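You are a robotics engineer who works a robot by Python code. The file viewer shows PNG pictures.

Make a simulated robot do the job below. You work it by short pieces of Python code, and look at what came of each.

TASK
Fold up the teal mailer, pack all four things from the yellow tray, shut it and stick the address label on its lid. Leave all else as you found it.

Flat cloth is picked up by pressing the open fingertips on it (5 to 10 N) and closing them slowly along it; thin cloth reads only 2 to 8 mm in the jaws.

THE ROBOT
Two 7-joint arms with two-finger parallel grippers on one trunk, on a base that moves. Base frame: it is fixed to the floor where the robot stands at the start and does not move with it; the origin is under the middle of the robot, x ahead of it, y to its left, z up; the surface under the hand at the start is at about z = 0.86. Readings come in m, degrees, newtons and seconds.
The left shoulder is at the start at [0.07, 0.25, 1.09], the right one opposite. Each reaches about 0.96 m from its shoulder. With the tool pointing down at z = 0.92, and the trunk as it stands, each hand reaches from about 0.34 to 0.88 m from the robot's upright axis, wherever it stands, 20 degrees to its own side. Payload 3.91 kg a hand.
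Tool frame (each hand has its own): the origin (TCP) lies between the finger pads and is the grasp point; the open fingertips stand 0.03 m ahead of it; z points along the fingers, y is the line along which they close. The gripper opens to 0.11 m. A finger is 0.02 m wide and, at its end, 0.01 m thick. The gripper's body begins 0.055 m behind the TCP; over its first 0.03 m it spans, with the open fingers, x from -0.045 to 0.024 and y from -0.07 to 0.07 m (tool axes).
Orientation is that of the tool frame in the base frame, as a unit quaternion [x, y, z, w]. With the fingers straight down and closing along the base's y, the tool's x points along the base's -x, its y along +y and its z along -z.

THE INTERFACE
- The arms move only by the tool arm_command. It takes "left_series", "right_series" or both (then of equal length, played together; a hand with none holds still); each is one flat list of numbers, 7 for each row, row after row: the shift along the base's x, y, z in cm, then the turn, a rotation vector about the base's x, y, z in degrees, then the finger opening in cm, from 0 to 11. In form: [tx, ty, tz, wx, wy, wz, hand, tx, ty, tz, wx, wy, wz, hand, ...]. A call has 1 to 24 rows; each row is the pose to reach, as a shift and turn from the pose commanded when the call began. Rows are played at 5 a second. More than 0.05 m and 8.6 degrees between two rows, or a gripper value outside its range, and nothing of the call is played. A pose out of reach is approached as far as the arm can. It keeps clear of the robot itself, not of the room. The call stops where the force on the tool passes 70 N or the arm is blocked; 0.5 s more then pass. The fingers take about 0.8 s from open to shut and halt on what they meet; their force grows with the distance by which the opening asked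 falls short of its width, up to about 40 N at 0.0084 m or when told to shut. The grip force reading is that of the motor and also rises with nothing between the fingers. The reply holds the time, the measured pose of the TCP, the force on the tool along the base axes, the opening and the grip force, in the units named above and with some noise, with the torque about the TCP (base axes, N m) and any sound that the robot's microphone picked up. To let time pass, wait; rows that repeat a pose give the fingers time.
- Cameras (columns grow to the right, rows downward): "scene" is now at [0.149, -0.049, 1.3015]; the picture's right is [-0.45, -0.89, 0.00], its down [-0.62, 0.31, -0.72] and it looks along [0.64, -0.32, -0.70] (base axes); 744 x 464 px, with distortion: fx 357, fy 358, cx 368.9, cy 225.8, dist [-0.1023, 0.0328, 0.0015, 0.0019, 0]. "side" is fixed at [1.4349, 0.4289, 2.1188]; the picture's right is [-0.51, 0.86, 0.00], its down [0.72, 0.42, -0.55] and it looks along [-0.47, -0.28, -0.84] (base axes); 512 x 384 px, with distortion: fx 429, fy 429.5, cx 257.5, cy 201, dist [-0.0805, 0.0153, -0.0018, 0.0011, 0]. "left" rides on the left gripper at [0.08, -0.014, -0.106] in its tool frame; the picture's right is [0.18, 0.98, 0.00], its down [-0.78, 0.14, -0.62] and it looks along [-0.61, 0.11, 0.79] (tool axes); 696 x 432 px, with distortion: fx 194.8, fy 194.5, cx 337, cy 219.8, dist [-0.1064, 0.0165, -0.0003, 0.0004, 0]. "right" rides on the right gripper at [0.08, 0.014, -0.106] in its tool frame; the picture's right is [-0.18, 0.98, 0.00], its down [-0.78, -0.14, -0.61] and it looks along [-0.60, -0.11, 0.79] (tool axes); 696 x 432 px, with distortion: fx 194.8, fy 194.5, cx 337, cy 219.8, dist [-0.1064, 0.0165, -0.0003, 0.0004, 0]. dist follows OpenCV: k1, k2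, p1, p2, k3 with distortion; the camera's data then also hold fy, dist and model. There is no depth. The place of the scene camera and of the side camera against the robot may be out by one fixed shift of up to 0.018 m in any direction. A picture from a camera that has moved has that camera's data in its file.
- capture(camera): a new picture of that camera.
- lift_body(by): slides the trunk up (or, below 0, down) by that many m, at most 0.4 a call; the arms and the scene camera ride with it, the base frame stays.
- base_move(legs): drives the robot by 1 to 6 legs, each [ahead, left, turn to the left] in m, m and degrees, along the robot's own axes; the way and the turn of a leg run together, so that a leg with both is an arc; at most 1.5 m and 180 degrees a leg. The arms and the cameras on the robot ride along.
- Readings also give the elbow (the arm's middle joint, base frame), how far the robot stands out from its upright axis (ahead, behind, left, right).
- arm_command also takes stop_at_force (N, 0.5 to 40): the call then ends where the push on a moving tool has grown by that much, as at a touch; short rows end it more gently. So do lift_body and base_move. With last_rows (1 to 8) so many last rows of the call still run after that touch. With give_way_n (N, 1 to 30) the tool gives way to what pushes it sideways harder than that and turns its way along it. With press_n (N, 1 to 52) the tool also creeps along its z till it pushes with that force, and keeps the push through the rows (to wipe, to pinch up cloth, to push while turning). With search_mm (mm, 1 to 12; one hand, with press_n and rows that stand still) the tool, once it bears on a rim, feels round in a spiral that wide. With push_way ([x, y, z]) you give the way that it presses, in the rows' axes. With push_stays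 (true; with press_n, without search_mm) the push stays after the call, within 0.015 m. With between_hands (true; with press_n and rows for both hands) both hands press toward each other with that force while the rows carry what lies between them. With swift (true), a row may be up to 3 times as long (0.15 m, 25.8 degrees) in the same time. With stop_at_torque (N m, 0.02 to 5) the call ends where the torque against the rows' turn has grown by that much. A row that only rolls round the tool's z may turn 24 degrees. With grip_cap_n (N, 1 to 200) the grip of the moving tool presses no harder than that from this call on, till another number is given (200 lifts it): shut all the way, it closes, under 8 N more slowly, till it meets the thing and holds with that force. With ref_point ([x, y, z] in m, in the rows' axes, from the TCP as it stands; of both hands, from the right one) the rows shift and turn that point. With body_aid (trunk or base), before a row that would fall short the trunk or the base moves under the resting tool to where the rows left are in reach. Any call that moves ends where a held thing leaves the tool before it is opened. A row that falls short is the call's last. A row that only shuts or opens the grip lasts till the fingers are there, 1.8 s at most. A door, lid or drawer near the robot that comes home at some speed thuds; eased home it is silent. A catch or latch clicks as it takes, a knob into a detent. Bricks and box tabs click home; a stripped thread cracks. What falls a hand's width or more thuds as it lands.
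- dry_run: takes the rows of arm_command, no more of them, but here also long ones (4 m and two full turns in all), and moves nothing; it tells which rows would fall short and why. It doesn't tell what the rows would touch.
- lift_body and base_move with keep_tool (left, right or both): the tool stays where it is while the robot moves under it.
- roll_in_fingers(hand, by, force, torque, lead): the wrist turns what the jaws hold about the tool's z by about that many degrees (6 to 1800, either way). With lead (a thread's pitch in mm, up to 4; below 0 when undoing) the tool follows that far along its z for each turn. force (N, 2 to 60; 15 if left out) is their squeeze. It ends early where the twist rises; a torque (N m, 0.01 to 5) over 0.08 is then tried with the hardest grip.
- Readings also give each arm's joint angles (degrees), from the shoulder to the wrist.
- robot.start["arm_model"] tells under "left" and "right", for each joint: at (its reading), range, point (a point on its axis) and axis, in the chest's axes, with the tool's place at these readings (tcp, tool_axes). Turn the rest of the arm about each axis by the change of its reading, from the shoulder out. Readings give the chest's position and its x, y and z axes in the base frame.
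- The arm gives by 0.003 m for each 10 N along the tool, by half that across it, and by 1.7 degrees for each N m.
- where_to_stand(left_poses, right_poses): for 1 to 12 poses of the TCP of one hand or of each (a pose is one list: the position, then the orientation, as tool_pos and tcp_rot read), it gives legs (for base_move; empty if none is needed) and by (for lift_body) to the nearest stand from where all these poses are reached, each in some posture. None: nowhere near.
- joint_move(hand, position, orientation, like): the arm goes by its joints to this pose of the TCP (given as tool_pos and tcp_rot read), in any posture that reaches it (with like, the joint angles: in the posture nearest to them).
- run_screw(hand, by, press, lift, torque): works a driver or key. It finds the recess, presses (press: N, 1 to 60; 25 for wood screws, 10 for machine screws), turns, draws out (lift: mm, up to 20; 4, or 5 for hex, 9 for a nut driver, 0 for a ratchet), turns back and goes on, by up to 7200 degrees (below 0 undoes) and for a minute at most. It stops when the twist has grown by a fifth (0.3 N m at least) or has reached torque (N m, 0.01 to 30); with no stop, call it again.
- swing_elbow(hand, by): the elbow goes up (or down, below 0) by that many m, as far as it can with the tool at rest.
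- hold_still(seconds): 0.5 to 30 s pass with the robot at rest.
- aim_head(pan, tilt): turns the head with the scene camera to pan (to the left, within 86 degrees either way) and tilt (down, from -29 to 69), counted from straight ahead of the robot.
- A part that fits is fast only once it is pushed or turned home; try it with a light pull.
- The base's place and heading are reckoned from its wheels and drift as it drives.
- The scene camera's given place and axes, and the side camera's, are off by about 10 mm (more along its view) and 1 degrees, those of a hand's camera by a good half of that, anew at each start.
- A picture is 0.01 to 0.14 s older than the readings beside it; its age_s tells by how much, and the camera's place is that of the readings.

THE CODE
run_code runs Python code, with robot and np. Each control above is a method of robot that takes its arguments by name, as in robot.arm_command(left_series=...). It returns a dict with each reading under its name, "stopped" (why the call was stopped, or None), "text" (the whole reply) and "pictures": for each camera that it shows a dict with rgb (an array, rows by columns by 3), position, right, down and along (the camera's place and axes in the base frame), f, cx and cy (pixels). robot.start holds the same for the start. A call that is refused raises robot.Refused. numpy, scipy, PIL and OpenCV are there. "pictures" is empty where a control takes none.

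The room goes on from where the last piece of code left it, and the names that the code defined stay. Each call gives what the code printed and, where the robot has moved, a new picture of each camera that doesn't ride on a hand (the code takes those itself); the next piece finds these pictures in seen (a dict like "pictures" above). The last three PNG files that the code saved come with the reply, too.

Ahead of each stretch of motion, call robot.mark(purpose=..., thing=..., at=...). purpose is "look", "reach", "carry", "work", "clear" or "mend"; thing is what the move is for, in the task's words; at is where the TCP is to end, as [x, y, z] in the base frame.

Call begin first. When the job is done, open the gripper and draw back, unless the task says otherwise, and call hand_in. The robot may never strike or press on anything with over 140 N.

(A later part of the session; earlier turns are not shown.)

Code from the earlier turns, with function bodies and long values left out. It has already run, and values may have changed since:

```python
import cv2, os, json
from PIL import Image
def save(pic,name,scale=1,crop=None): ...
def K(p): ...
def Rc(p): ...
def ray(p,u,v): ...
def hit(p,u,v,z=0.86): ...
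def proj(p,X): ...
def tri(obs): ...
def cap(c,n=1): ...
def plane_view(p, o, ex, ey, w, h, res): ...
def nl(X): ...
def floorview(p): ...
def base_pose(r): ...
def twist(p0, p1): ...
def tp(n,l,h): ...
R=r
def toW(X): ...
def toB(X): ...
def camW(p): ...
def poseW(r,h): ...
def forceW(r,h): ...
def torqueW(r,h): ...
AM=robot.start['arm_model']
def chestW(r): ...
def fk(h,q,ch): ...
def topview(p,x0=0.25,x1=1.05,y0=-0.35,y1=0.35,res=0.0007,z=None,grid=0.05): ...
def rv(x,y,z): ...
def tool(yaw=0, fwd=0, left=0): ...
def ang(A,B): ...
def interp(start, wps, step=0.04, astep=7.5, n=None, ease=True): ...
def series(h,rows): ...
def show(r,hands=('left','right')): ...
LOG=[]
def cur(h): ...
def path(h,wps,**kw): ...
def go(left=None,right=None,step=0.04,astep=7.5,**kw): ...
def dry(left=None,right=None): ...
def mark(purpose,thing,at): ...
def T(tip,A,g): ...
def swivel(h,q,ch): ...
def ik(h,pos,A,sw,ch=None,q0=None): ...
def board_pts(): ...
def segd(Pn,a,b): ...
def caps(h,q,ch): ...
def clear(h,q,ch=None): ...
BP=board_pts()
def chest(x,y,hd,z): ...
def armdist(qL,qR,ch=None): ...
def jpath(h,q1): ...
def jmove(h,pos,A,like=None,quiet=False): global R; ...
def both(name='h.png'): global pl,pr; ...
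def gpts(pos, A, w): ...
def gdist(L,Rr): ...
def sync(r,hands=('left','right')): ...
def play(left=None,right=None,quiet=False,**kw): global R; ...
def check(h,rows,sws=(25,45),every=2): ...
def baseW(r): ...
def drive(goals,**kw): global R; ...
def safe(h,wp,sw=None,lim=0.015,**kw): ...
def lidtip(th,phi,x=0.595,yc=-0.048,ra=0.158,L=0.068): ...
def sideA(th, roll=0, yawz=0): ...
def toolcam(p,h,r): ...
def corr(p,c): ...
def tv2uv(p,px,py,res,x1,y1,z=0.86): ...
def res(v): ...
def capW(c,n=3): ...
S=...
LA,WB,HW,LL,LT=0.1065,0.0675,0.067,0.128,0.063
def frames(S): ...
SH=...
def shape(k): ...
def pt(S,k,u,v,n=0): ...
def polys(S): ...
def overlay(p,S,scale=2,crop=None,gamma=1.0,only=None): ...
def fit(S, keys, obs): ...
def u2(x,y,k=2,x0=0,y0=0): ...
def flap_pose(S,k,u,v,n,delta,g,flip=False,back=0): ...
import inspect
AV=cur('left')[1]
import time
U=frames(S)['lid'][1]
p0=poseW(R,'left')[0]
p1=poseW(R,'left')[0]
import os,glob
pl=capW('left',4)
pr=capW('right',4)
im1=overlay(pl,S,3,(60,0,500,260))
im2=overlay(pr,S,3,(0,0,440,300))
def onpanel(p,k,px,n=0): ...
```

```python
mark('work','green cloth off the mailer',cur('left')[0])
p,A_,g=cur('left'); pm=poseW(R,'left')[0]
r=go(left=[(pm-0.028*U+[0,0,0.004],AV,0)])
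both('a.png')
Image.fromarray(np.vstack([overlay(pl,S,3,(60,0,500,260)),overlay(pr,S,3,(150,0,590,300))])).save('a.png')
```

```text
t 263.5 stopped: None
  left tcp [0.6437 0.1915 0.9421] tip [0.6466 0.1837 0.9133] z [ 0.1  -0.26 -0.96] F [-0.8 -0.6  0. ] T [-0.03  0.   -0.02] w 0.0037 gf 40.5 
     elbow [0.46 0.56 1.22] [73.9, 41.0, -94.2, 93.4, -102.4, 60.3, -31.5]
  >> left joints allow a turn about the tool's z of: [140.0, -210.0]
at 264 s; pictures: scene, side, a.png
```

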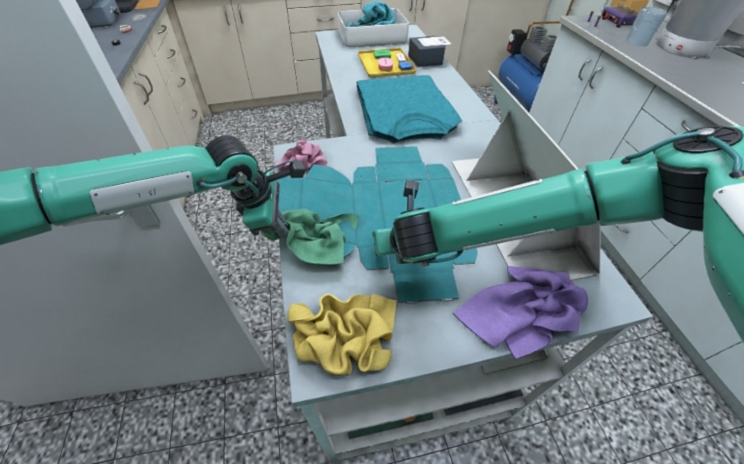

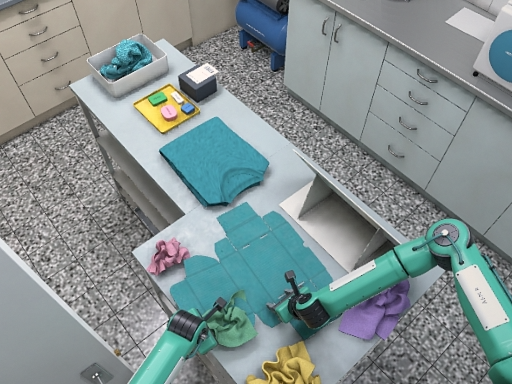

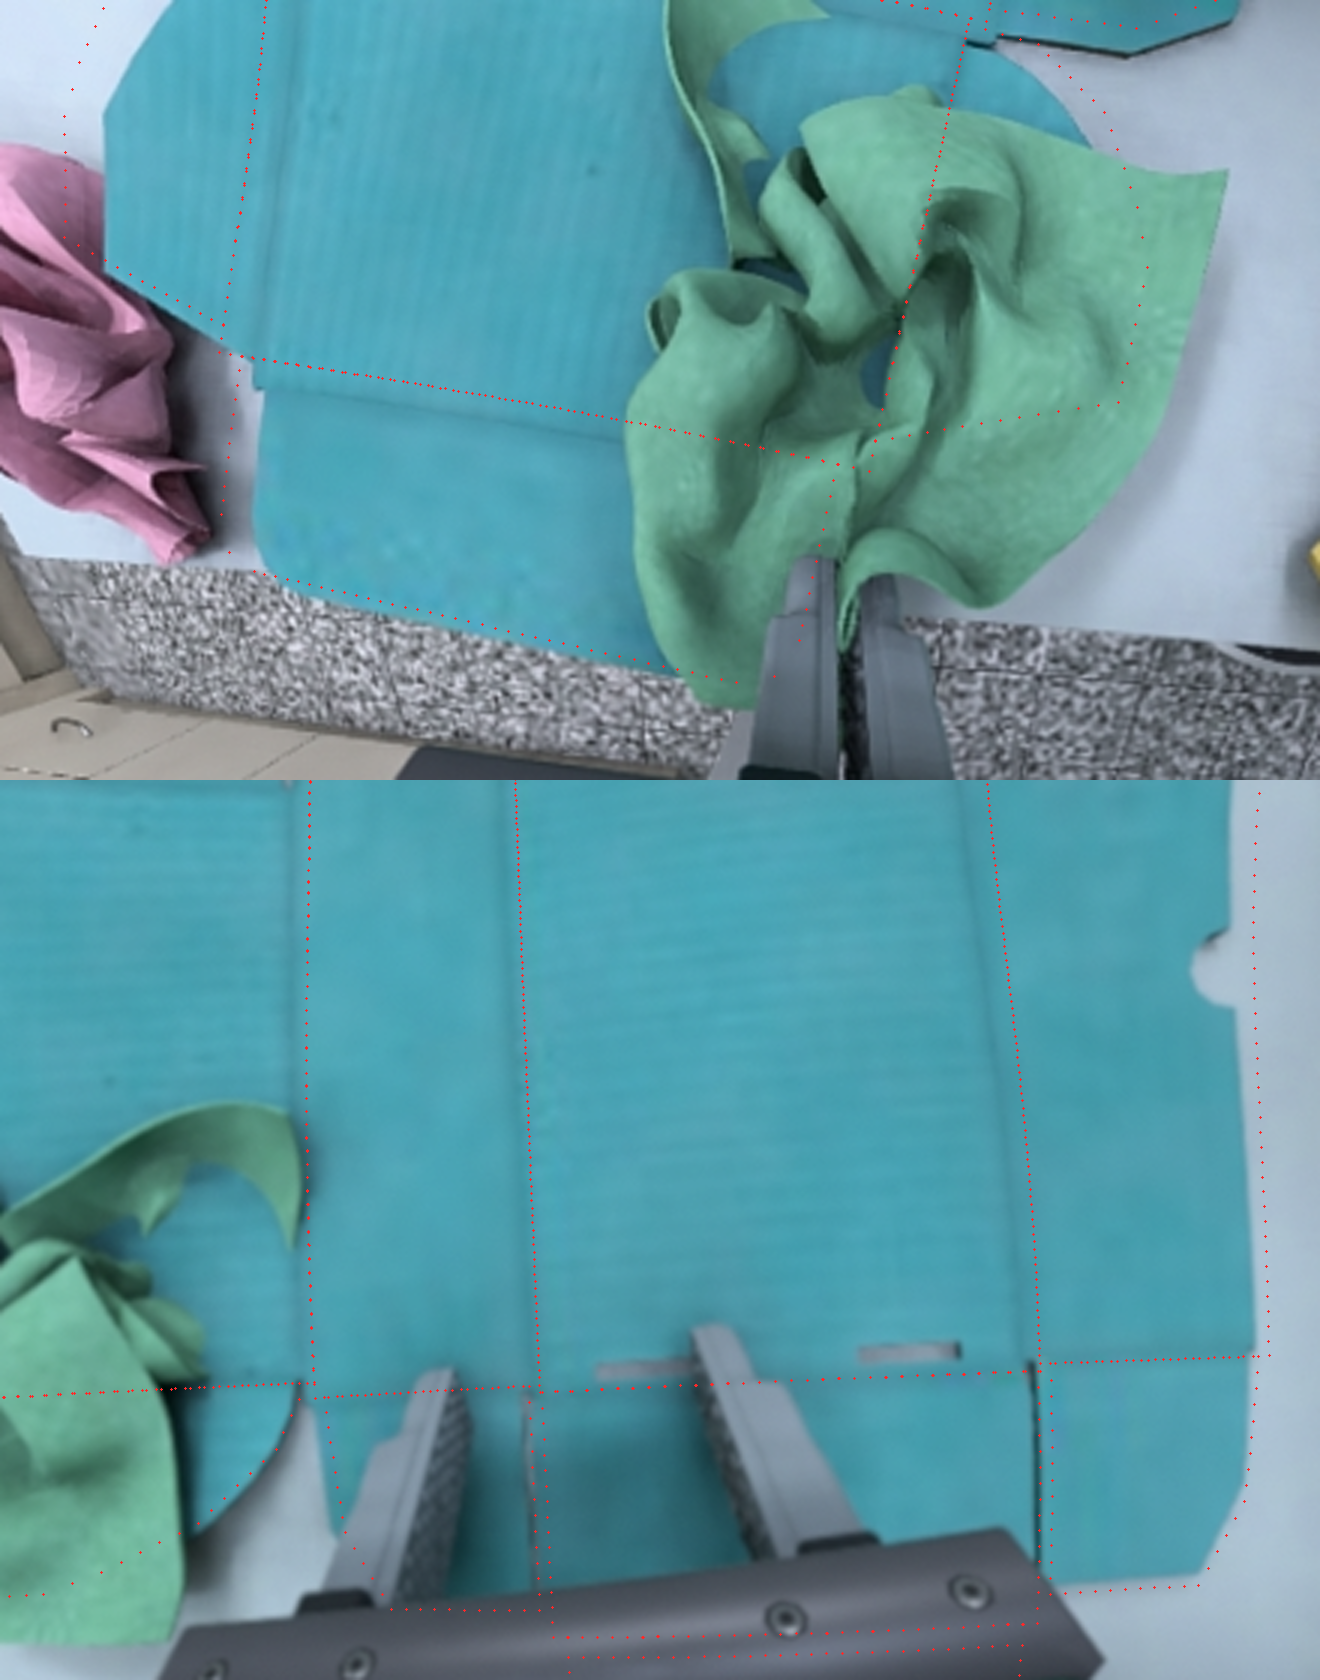

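```python
L_=lambda x,y:u2(x,y,3,60,0); R_=lambda x,y:u2(x,y-780,3,150,0)
fit(S,['x','y','yaw','lid'],[(pl,'lid',0.128,0.1,*L_(255,390)),(pl,'lid',0,-0.1,*L_(965,42)),(pr,'lid',0,-0.1,*R_(298,1382)),(pr,'base',-LA,-WB,*R_(1030,1362)),(pr,'front',0.067,-0.1045,*R_(1255,1350)),(pr,'base',-LA,WB,*R_(527,1395))])
print(SH)
print('anchor',onpanel(pl,'lid',L_(897,320)))
print('cloth edge on flap',[onpanel(pr,'dustN',R_(*p)) for p in ((200,1535),(180,1400),(250,1490),(290,1430))])
print([onpanel(pl,'dustN',L_(*p)) for p in ((1090,145),(1050,90),(1000,50),(970,108))])
def fp(th,u,v,g,lean=0,back=0,n=-0.0015,dl=90):
    Q=dict(S); Q['dustN']=th
    o,U,V,N=frames(Q)['dustN']; tip=o+u*U+v*V+n*N
    Q['dustN']=th+lean; o,U2,V,N2=frames(Q)['dustN']
    z=-U2; x=-V; y=np.cross(z,x); A_=np.array([x,y,z]).T
    return T(tip-back*z,A_,g)
for th,lean in ((20,25),(45,0),(70,0),(100,0)):
    w=fp(th,0.02,0.027,0.03,lean); G=gpts(*w); q,e=ik('right',w[0],w[1],45)
    print(th,w[0].round(3),w[1][:,2].round(2),'minz',G[:,2].min().round(3),'gd',gdist(cur('left'),w),q.round(0),round(e,3),clear('right',q))
print(AM['right']['range'])
```

```text
{'x': 0.7065, 'y': -0.1095, 'yaw': -7.6605, 'lid': 12.3305} res [0.4 1.4 0.8 1.7 0.6 1.  2.1 0.8 0.7 1.2 1.1 0.9]
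{'base': [(-0.1065, -0.0675), (0.1065, -0.0675), (0.1065, 0.0675), (-0.1065, 0.0675)], 'front': [(0, -0.1045), (0.067, -0.1045), (0.067, 0.1045), (0, 0.1045)], 'back': [(0, -0.1045), (0.067, -0.1045), (0.067, 0.1045), (0, 0.1045)], 'lid': [(0, -0.1), (0.128, -0.1), (0.128, 0.1), (0, 0.1)], 'tuck': [(0, -0.0915), (0.048, -0.0915), (0.059, -0.087), (0.063, -0.077), (0.063, 0.077), (0.059, 0.087), (0.048, 0.0915), (0, 0.0915)], 'dus': [(0, 0.002), (0.02, 0.01), (0.04, 0.03), (0.052, 0.055), (0.057, 0.07), (0.057, 0.103), (0, 0.12)], 'eF': [(0, 0.003), (0.063, 0.003), (0.063, 0.047), (0.04, 0.06), (0, 0.064)], 'eB': [(0, 0.003), (0.063, 0.003), (0.063, 0.047), (0.04, 0.06), (0, 0.064)], 'sid': [(0, -0.067), (0.069, -0.067), (0.069, 0.067), (0, 0.067)], 'top': [(0, -0.063), (0.006, -0.063), (0.006, 0.063), (0, 0.063)], 'inn': [(0, -0.063), (0.066, -0.06), (0.066, 0.06), (0, 0.063)]}
anchor [ 0.0802 -0.0971]
cloth edge on flap [array([0.043 , 0.0257]), array([0.0024, 0.0358]), array([0.0311, 0.0125]), array([0.014 , 0.0021])]
[array([0.0382, 0.0311]), array([0.0253, 0.0163]), array([0.0098, 0.0045]), array([0.005 , 0.0205])]
20 [0.588 0.063 0.893] [ 0.72  0.06 -0.69] minz 0.848 gd 0.059 [  51.   19.  -82.   95. -164.   65.  172.] 1.622 (array([0.087, 0.096, 0.308, 0.318, 0.248]), np.float64(0.363))
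45 [0.592 0.061 0.9  ] [ 0.72  0.06 -0.69] minz 0.856 gd 0.055 [  51.   19.  -82.   95. -164.   66.  172.] 1.436 (array([0.085, 0.093, 0.308, 0.319, 0.248]), np.float64(0.364))
70 [0.609 0.056 0.912] [ 0.37  0.15 -0.92] minz 0.872 gd 0.031 [  79.   15. -109.   86. -118.   51.  172.] 0.123 (array([0.047, 0.053, 0.289, 0.321, 0.249]), np.float64(0.354))
100 [0.635 0.052 0.915] [-0.14  0.23 -0.96] minz 0.879 gd 0.033 [  93.   -3. -137.   58.  -38.   53.  121.] 0.0 (array([0.164, 0.169, 0.27 , 0.311, 0.261]), np.float64(0.346))
[[-66.0, 170.0], [-23.0, 147.0], [-147.0, 147.0], [2.0, 144.0], [-164.0, 164.0], [-115.0, 115.0], [-172.0, 172.0]]
at 264 s; pictures: none, as the robot has not moved
```

```python
w1=T(pt(S,'lid',0.15,-0.03,0.035),AV,0); w2=T(pt(S,'lid',0.095,0.005,0.025),AV,0); w3=T(pt(S,'lid',0.09,0.06,0.012),AV,0)
safe('left',[w1,w2,w3]); print(gdist(w2,cur('right')))
mark('work','green cloth off the mailer',w3[0])
go(left=[w1,w2],step=0.03,quiet=True)
r=go(left=[w3],step=0.015,stop_at_force=10)
both('a.png')
```

```text
safe left clear 0.094 ik trouble False q [ 75.  15. -94.  45. -85.  60. -59.]
0.101
t 267.8 stopped: None
  left tcp [0.7897 0.1071 0.9199] tip [0.7922 0.0994 0.891 ] z [ 0.08 -0.26 -0.96] F [-7.7  2.  -0.3] T [ 0.1   0.26 -0.23] w 0.0036 gf 39.8 
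     elbow [0.5  0.39 1.2 ] [73.1, 15.7, -88.8, 46.8, -91.7, 62.8, -56.9]
  >> left joints allow a turn about the tool's z of: [110.0, -230.0]
at 268 s; pictures: scene, side, a.png
```

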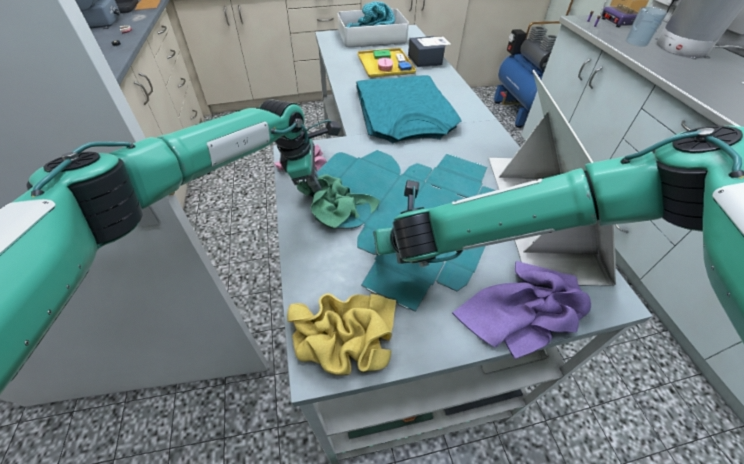

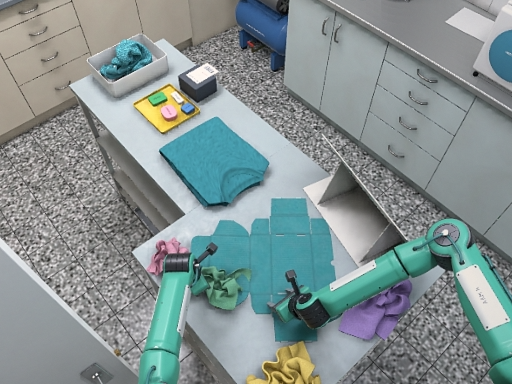

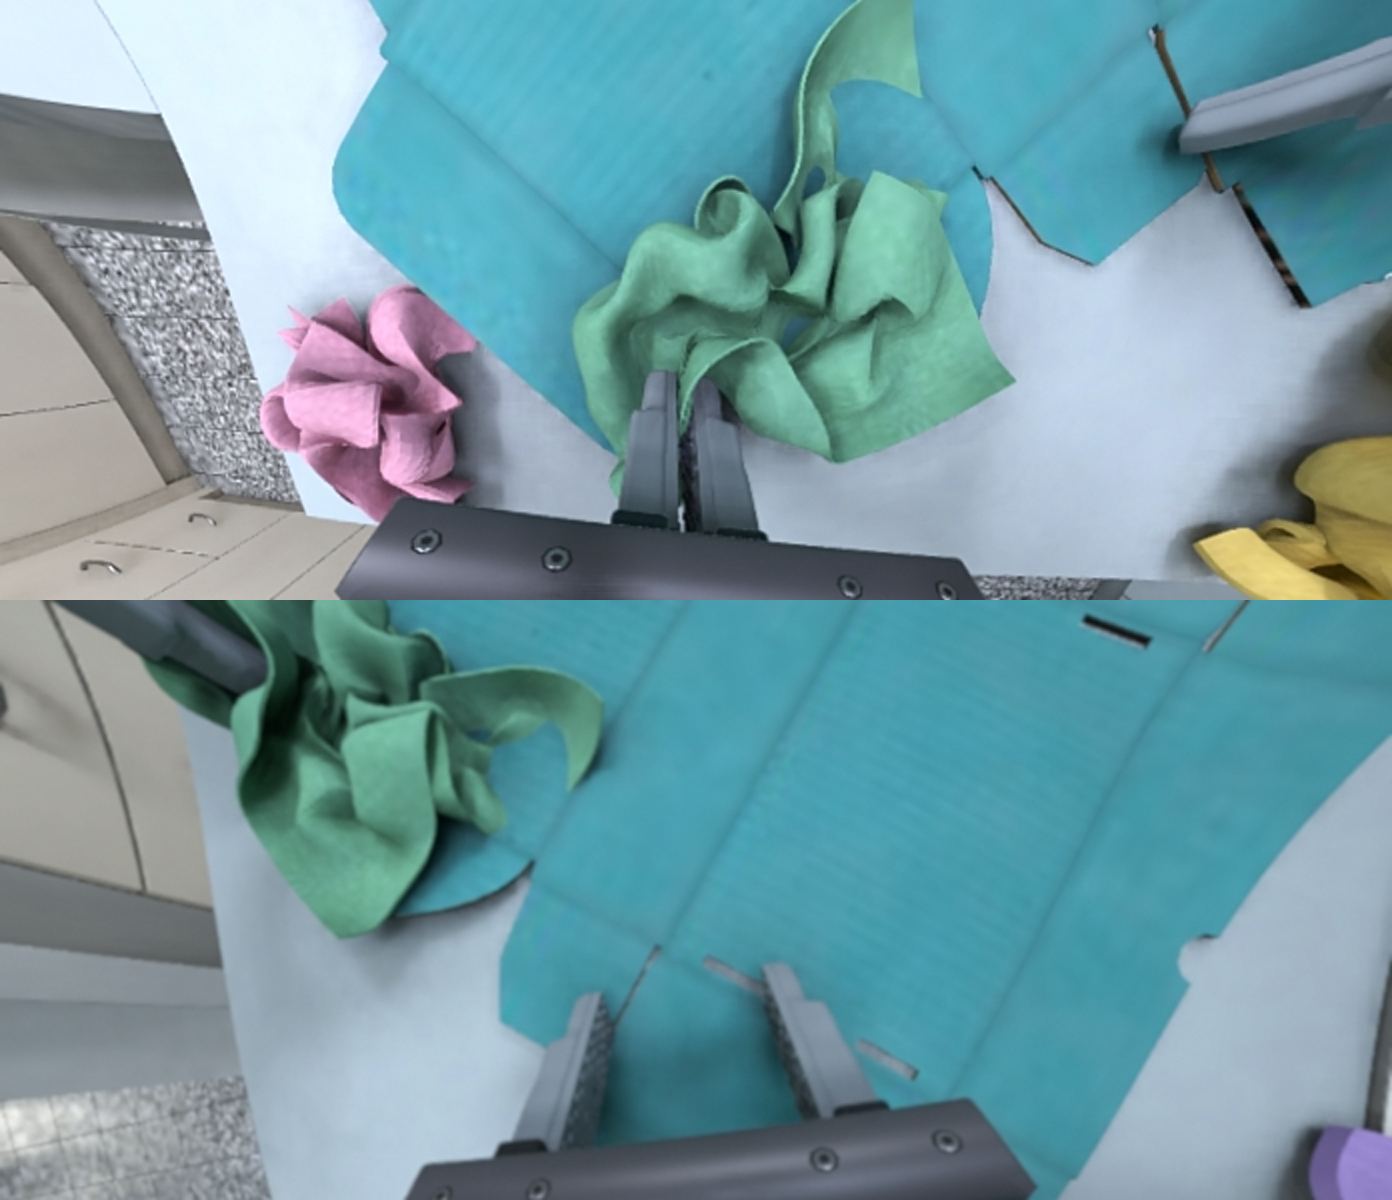

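```python
ps=capW('scene',4); pd=capW('side',4)
print([ (k,np.round(globals()[k]['position'],3)) for k in ['sc', 'sd', 'scw', 's2', 'sd2', 's3', 's2c']])
print(list(robot.start['pictures'].keys()))
sd0=robot.start['pictures']['side']
a=cv2.resize(sd0['rgb'][100:384,110:480],None,fx=3,fy=3,interpolation=cv2.INTER_CUBIC); b=cv2.resize(pd['rgb'][100:384,110:480],None,fx=3,fy=3,interpolation=cv2.INTER_CUBIC)
Image.fromarray(np.vstack([a,b])).save('a.png')
save(ps,'b.png',3,(250,40,680,400))
print(BP.min(0),BP.max(0),BP.shape)
show(R,('right','left'))
```

```text
[('sc', array([1.156, 0.673, 1.51 ])), ('sd', array([1.435, 0.429, 2.119])), ('scw', array([ 0.15 , -0.002,  1.51 ])), ('s2', array([0.144, 0.115, 1.493])), ('sd2', array([1.435, 0.429, 2.119])), ('s3', array([ 0.15 , -0.002,  1.51 ])), ('s2c', array([ 0.066, -0.477,  1.524]))]
['scene', 'right', 'left', 'side']
[ 0.425 -0.47   0.86 ] [ 0.86  -0.285  1.135] (356, 3)
t 267.8 stopped: None
  right tcp [ 0.5901 -0.0464  0.8939] tip [ 0.6077 -0.0474  0.8696] z [ 0.59 -0.03 -0.81] F [ 1.5  2.2 40.4] T [-0.3  -0.41 -0.48] w 0.0608 gf 4.2 
     elbow [ 0.34 -0.33  1.24] [81.1, 23.7, -118.9, 97.8, -147.1, 54.9, 95.5]
  left tcp [0.7897 0.1071 0.9199] tip [0.7922 0.0994 0.891 ] z [ 0.08 -0.26 -0.96] F [-7.7  2.  -0.3] T [ 0.1   0.26 -0.23] w 0.0036 gf 39.8 
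     elbow [0.5  0.39 1.2 ] [73.1, 15.7, -88.8, 46.8, -91.7, 62.8, -56.9]
  >> left joints allow a turn about the tool's z of: [110.0, -230.0]
at 268 s; pictures: a.png, b.png
```

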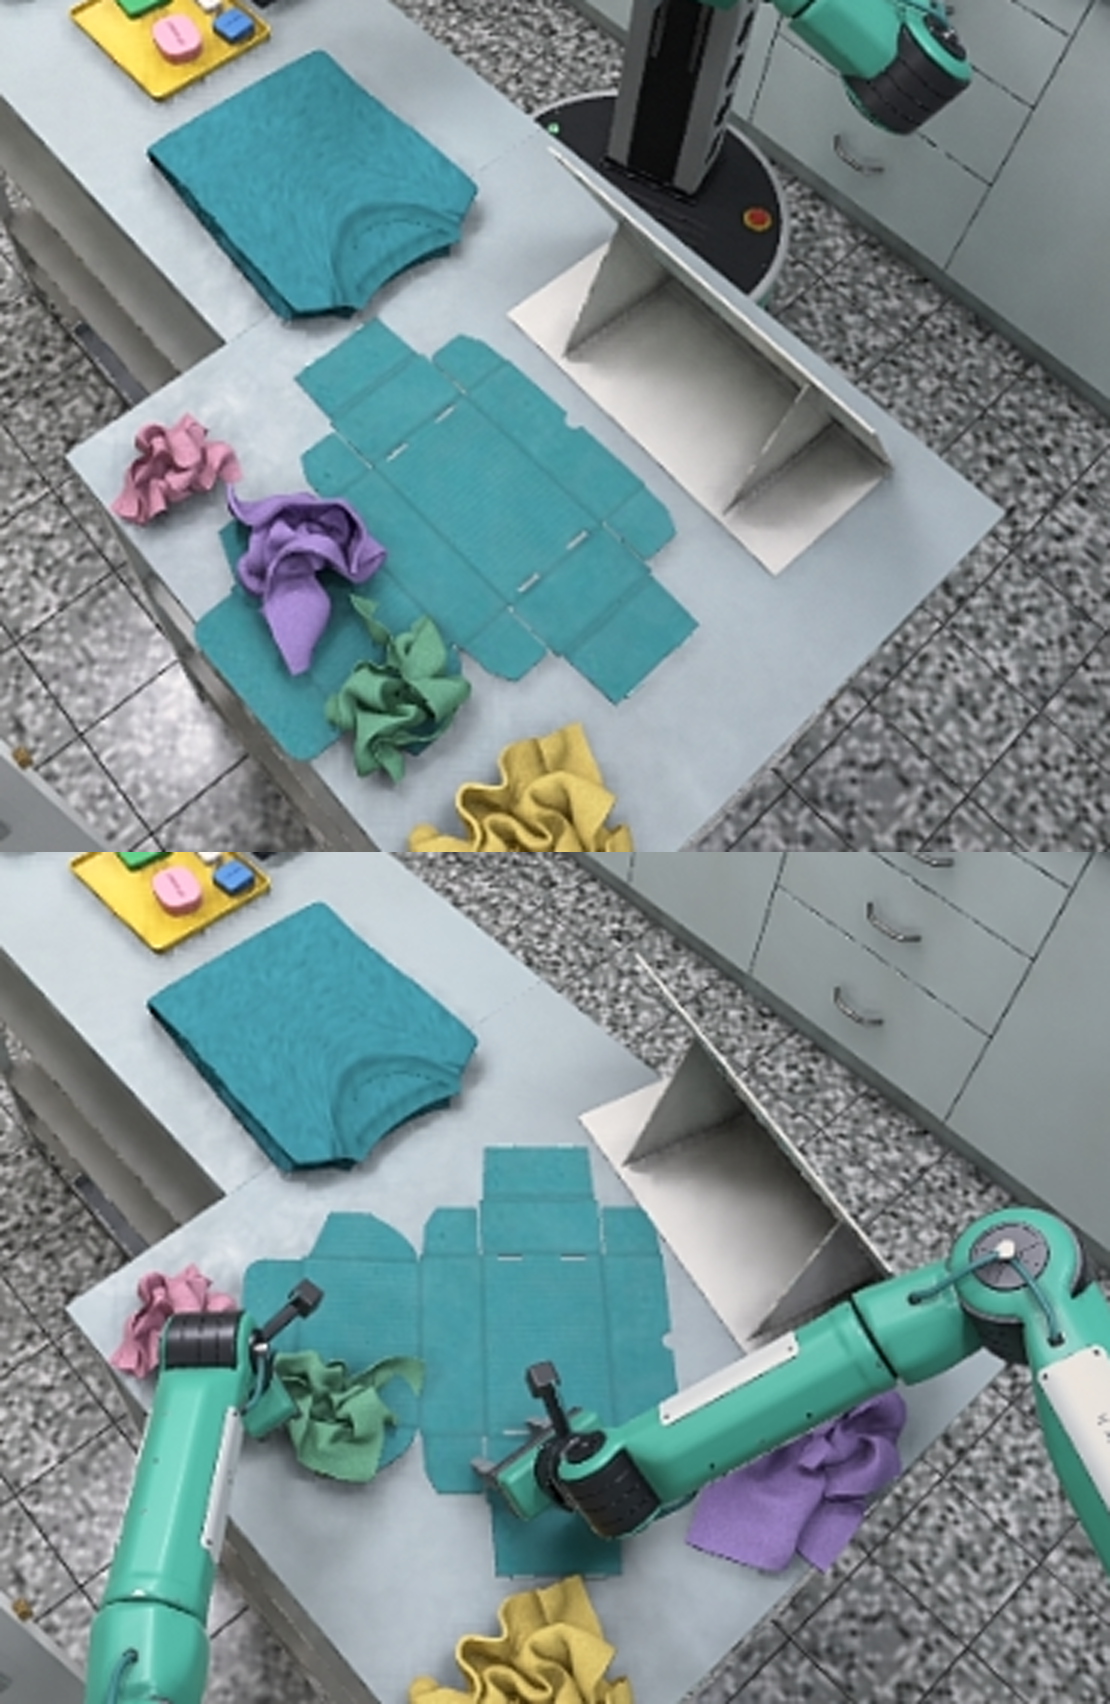

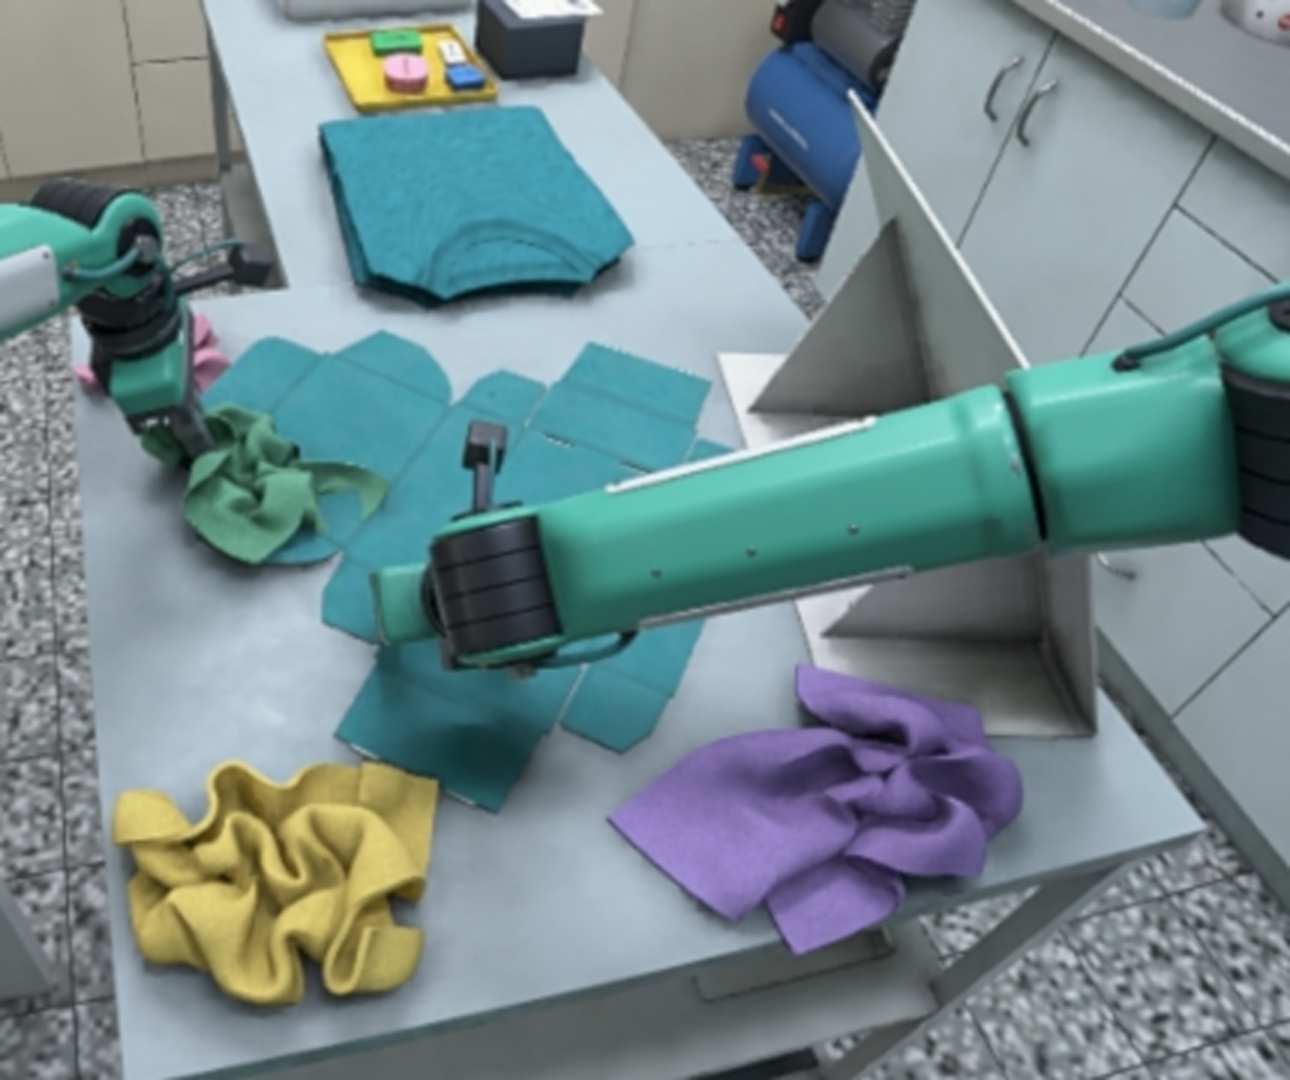

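```python
q0=dict(pd); q0['rgb']=sd0['rgb']
H=lambda x,y,z=0.862:hit(pd,*u2(x,y,3,110,100),z)[:2]
B0=np.array([H(510,315),H(568,357),H(725,513)]); B1=np.array([H(580,265),H(625,311),H(750,486)])
print(B0.round(3),B1.round(3),H(777,573).round(3),H(892,468).round(3))
def rigid2(P,Q):
    a,b=P-P.mean(0),Q-Q.mean(0); th=np.arctan2((a[:,0]*b[:,1]-a[:,1]*b[:,0]).sum(),(a*b).sum()); M=np.array([[np.cos(th),-np.sin(th)],[np.sin(th),np.cos(th)]])
    return M,Q.mean(0)-M@P.mean(0),np.degrees(th)
M,t,th=rigid2(B0,B1); c=np.array([0.648,-0.37]); print('turn',th,'centre shift',M@c+t-c)
BP0=BP.copy()
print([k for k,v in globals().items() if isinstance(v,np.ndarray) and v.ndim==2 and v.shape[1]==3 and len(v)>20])
BP=np.c_[BP0[:,:2]@M.T+t,BP0[:,2]]
print(clear('right',R['right_joint angles']))
both('h.png')
S.update(x=0.68,y=-0.15,yaw=-40)
L2=lambda x,y:u2(x,y,2,0,0); R2=lambda x,y:u2(x,y-600,2,0,0)
fit(S,['x','y','yaw','lid'],[(pl,'lid',0.128,0.1,*L2(382,57)),(pl,'lid',0,-0.1,*L2(975,168)),(pr,'lid',0,-0.1,*R2(531,862)),(pr,'base',LA,-WB,*R2(1207,650)),(pr,'base',-LA,WB,*R2(658,947)),(pl,'base',-LA,WB,*L2(1155,28))])
a=topview(q0,0.3,1.1,-0.55,0.3,res=0.0012); b=topview(pd,0.3,1.1,-0.55,0.3,res=0.0012)
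Image.fromarray(np.hstack([a,b])).save('a.png')
Image.fromarray(np.vstack([overlay(pl,S,2,(0,0,696,300)),overlay(pr,S,2,(0,0,696,300))])).save('h.png')
```

```text
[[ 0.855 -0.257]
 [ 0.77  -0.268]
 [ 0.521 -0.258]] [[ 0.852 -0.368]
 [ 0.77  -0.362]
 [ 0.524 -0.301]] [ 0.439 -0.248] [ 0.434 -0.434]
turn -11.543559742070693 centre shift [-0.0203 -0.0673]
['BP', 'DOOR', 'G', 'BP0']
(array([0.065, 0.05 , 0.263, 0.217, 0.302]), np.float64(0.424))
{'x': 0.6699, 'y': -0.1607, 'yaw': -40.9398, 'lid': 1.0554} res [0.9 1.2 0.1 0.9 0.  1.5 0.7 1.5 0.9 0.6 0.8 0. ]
at 268 s; pictures: a.png, h.png
```

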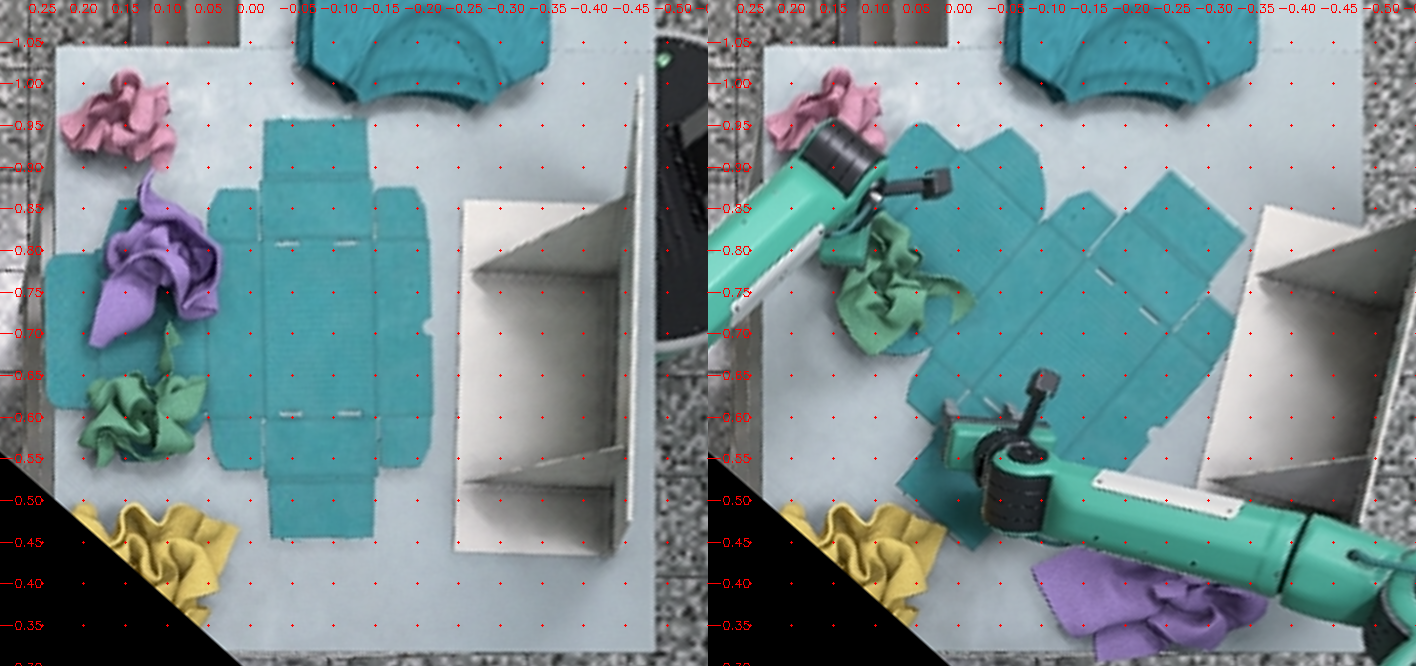

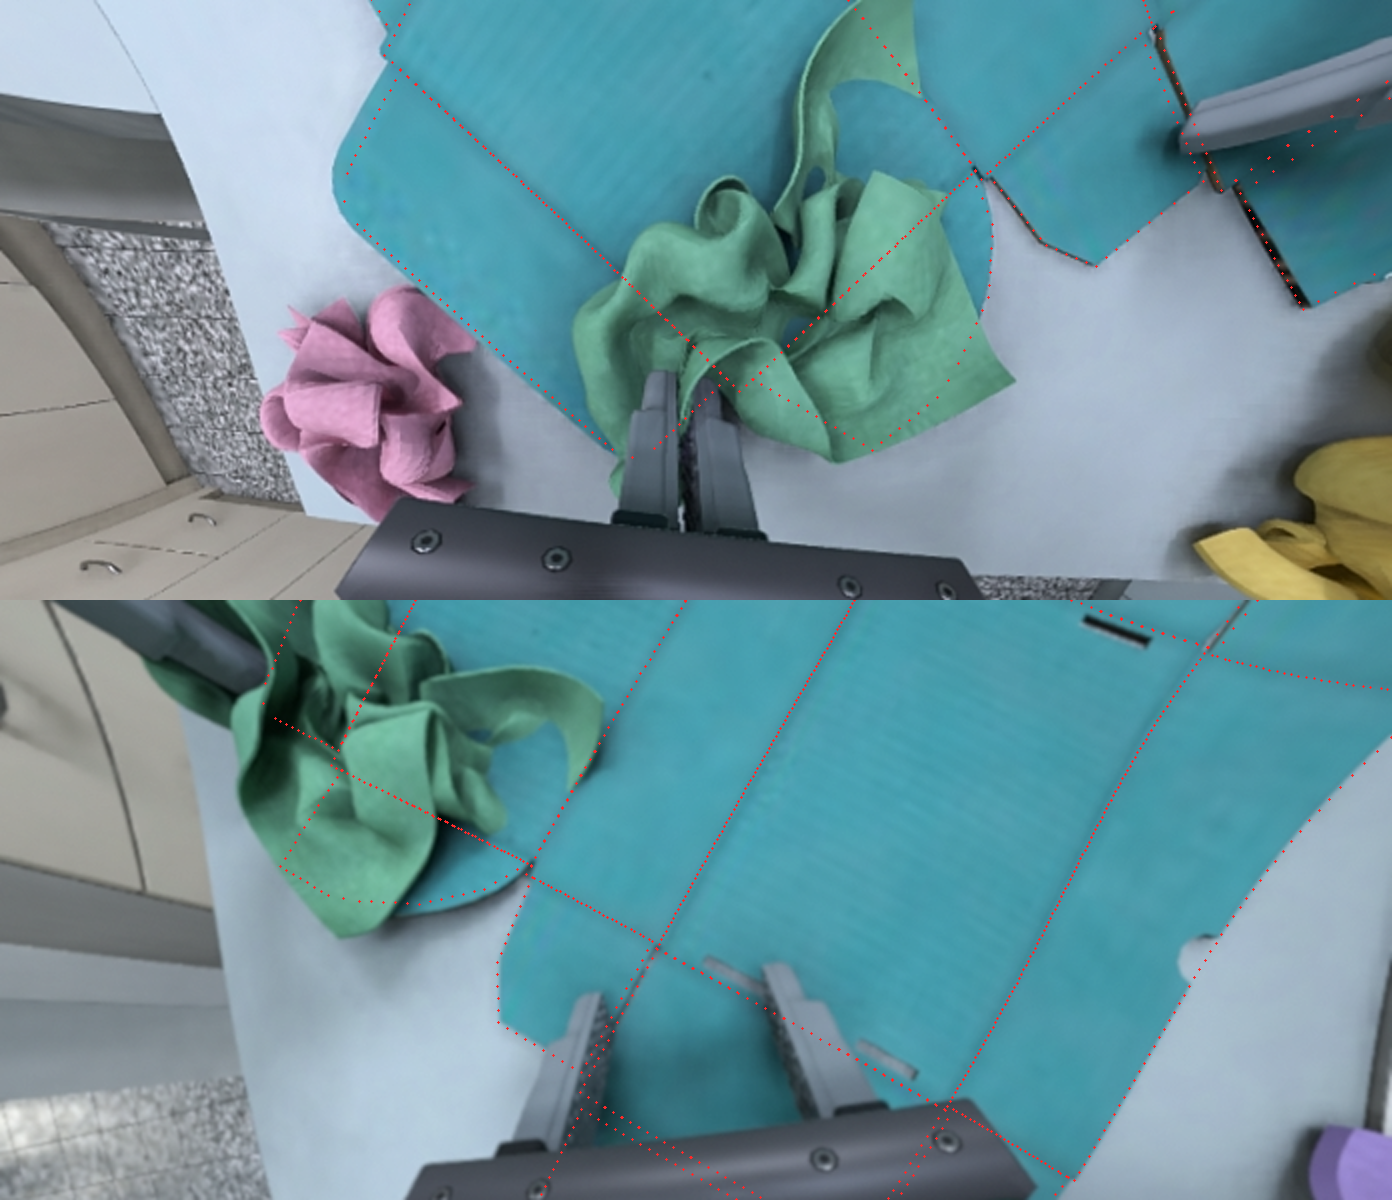

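```python
def rot2(d): c,s=np.cos(np.radians(d)),np.sin(np.radians(d)); return np.array([[c,-s],[s,c]])
c0=np.array([0.7065,-0.1095]); c1=np.array([S['x'],S['y']]); Mr=rot2(S['yaw']+7.66)
piv=np.linalg.solve(np.eye(2)-Mr,c1-Mr@c0); print('pivot',piv)
def Srot(yaw,lid):
    Q=dict(S); c=piv+rot2(yaw-S['yaw'])@(c1-piv); Q.update(x=c[0],y=c[1],yaw=yaw,lid=lid); return Q
wp=[]
for yaw,lid,L in ((-41,0,0.075),(-38,20,0.115),(-25,35,0.12),(-12,40,0.12),(-3,40,0.12)):
    Q=Srot(yaw,lid); o,a,b,n=frames(Q)['base']; d=-0.55*a+0.2*b+0.81*n
    if L<0.1: d=0.1*a+0.7*b+0.7*n
    wp.append(T(pt(Q,'lid',0.08,-0.098)+L*d,AV,0)); print(wp[-1][0].round(3),gdist(wp[-1],cur('right')))
safe('left',wp)
mark('mend','teal mailer',wp[-1][0])
go(left=wp[:2],step=0.03,quiet=True)
r=go(left=wp[2:],step=0.02,stop_at_force=12)
both('a.png')
```

```text
pivot [ 0.6025 -0.0738]
[0.774 0.108 0.942] 0.125
[0.688 0.134 1.01 ] 0.119
[0.635 0.142 1.033] 0.117
[0.586 0.14  1.038] 0.096
[0.554 0.135 1.038] 0.083
safe left clear 0.108 ik trouble False q [  78.   40.  -89.  110. -104.   71.  -15.]
t 274.0 stopped: stopped in row 6 (left hand): the force on the tool changed by as much as was asked; the commanded pose now lies on the row's line, as far along as the tool got
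  left tcp [0.6023 0.1374 1.0311] tip [0.6058 0.1296 1.0024] z [ 0.12 -0.26 -0.96] F [ 5.9 -5.3 -7.2] T [ 0.01 -0.22  0.17] w 0.0037 gf 39.8 
     elbow [0.48 0.54 1.25] [80.5, 38.2, -91.9, 103.3, -102.9, 68.0, -18.5]
  >> left joints allow a turn about the tool's z of: [150.0, -190.0]
  >> stopped in row 6 (left hand): the force on the tool changed by as much as was asked; the commanded pose now lies on the row's line, as far along as the tool got
at 274 s; pictures: scene, side, a.png
```

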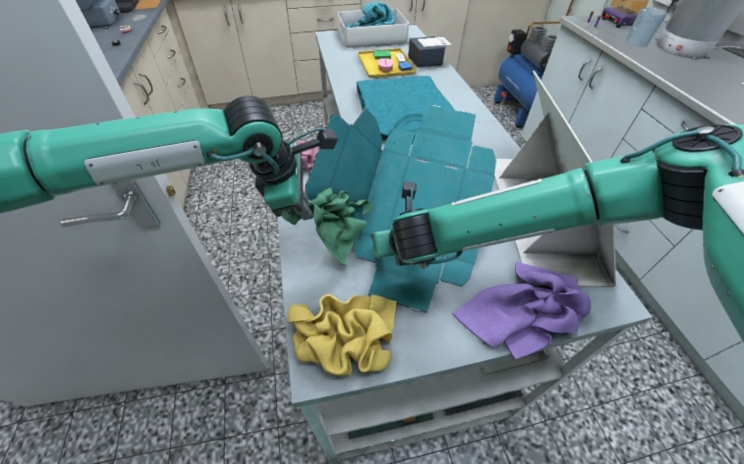

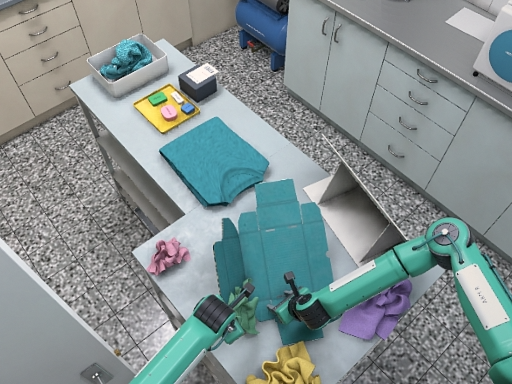

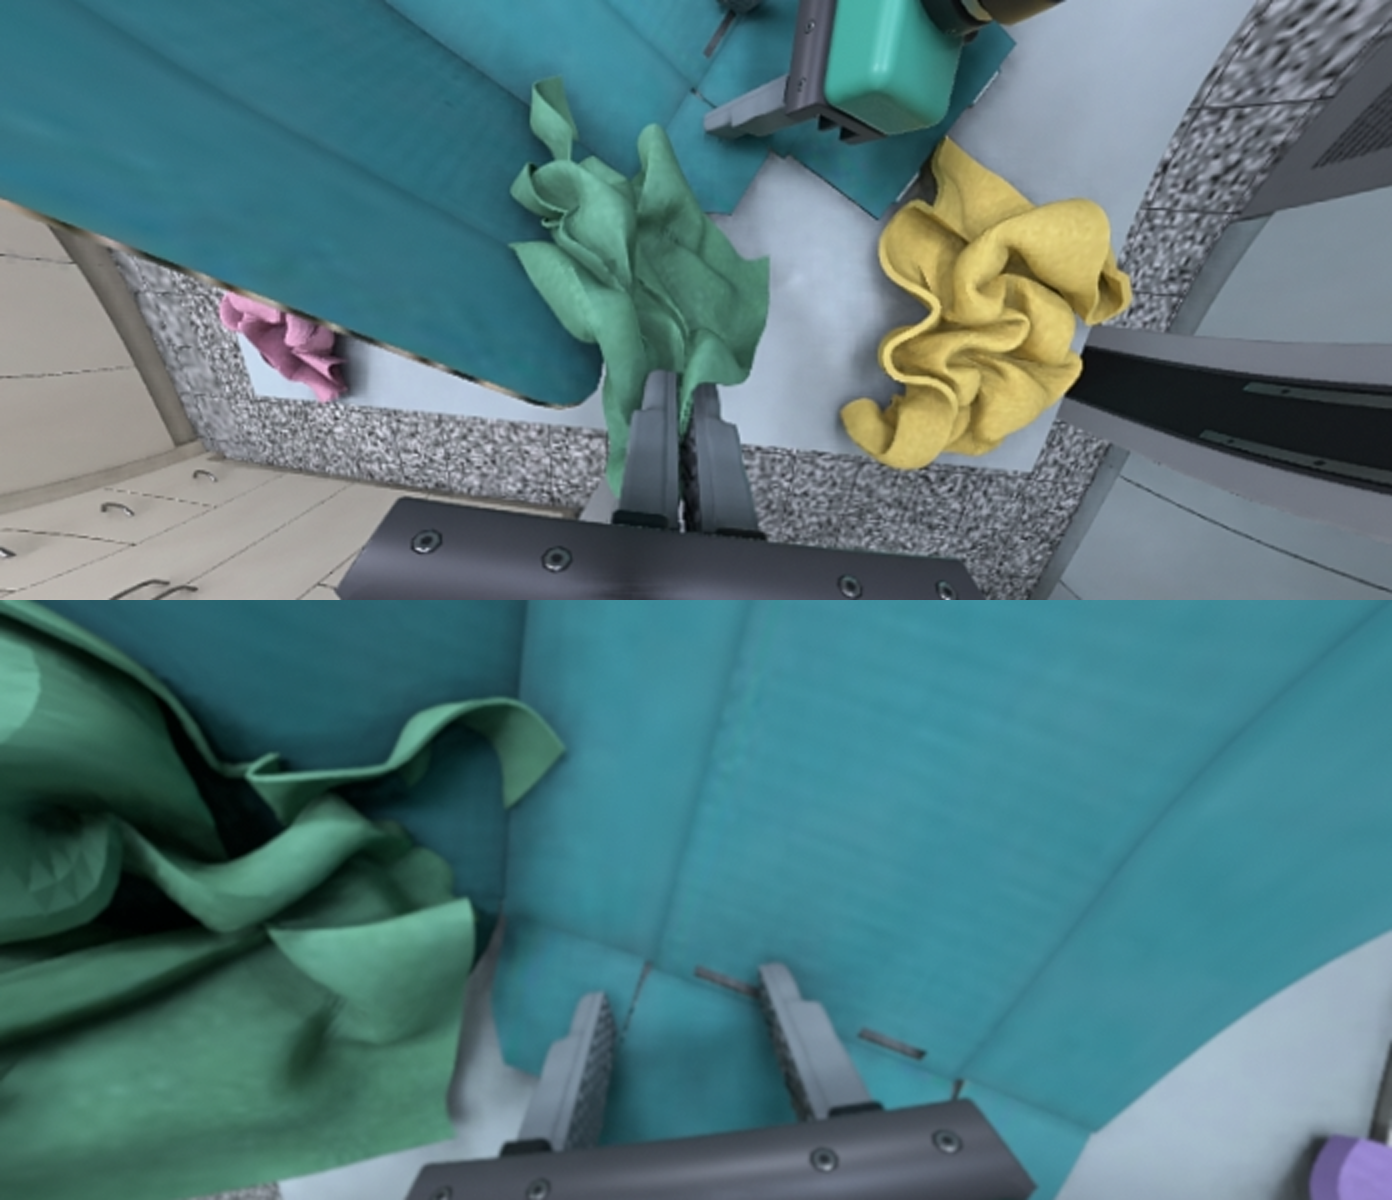

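```python
ps=capW('scene',4); pd=capW('side',4); pl=capW('left',3); pr=capW('right',3)
save(ps,'b.png',4,(250,80,540,330)); save(pd,'c.png',5,(170,160,360,370)); save(pr,'a.png',2)
```

```text
at 275 s; pictures: b.png, c.png, a.png
```

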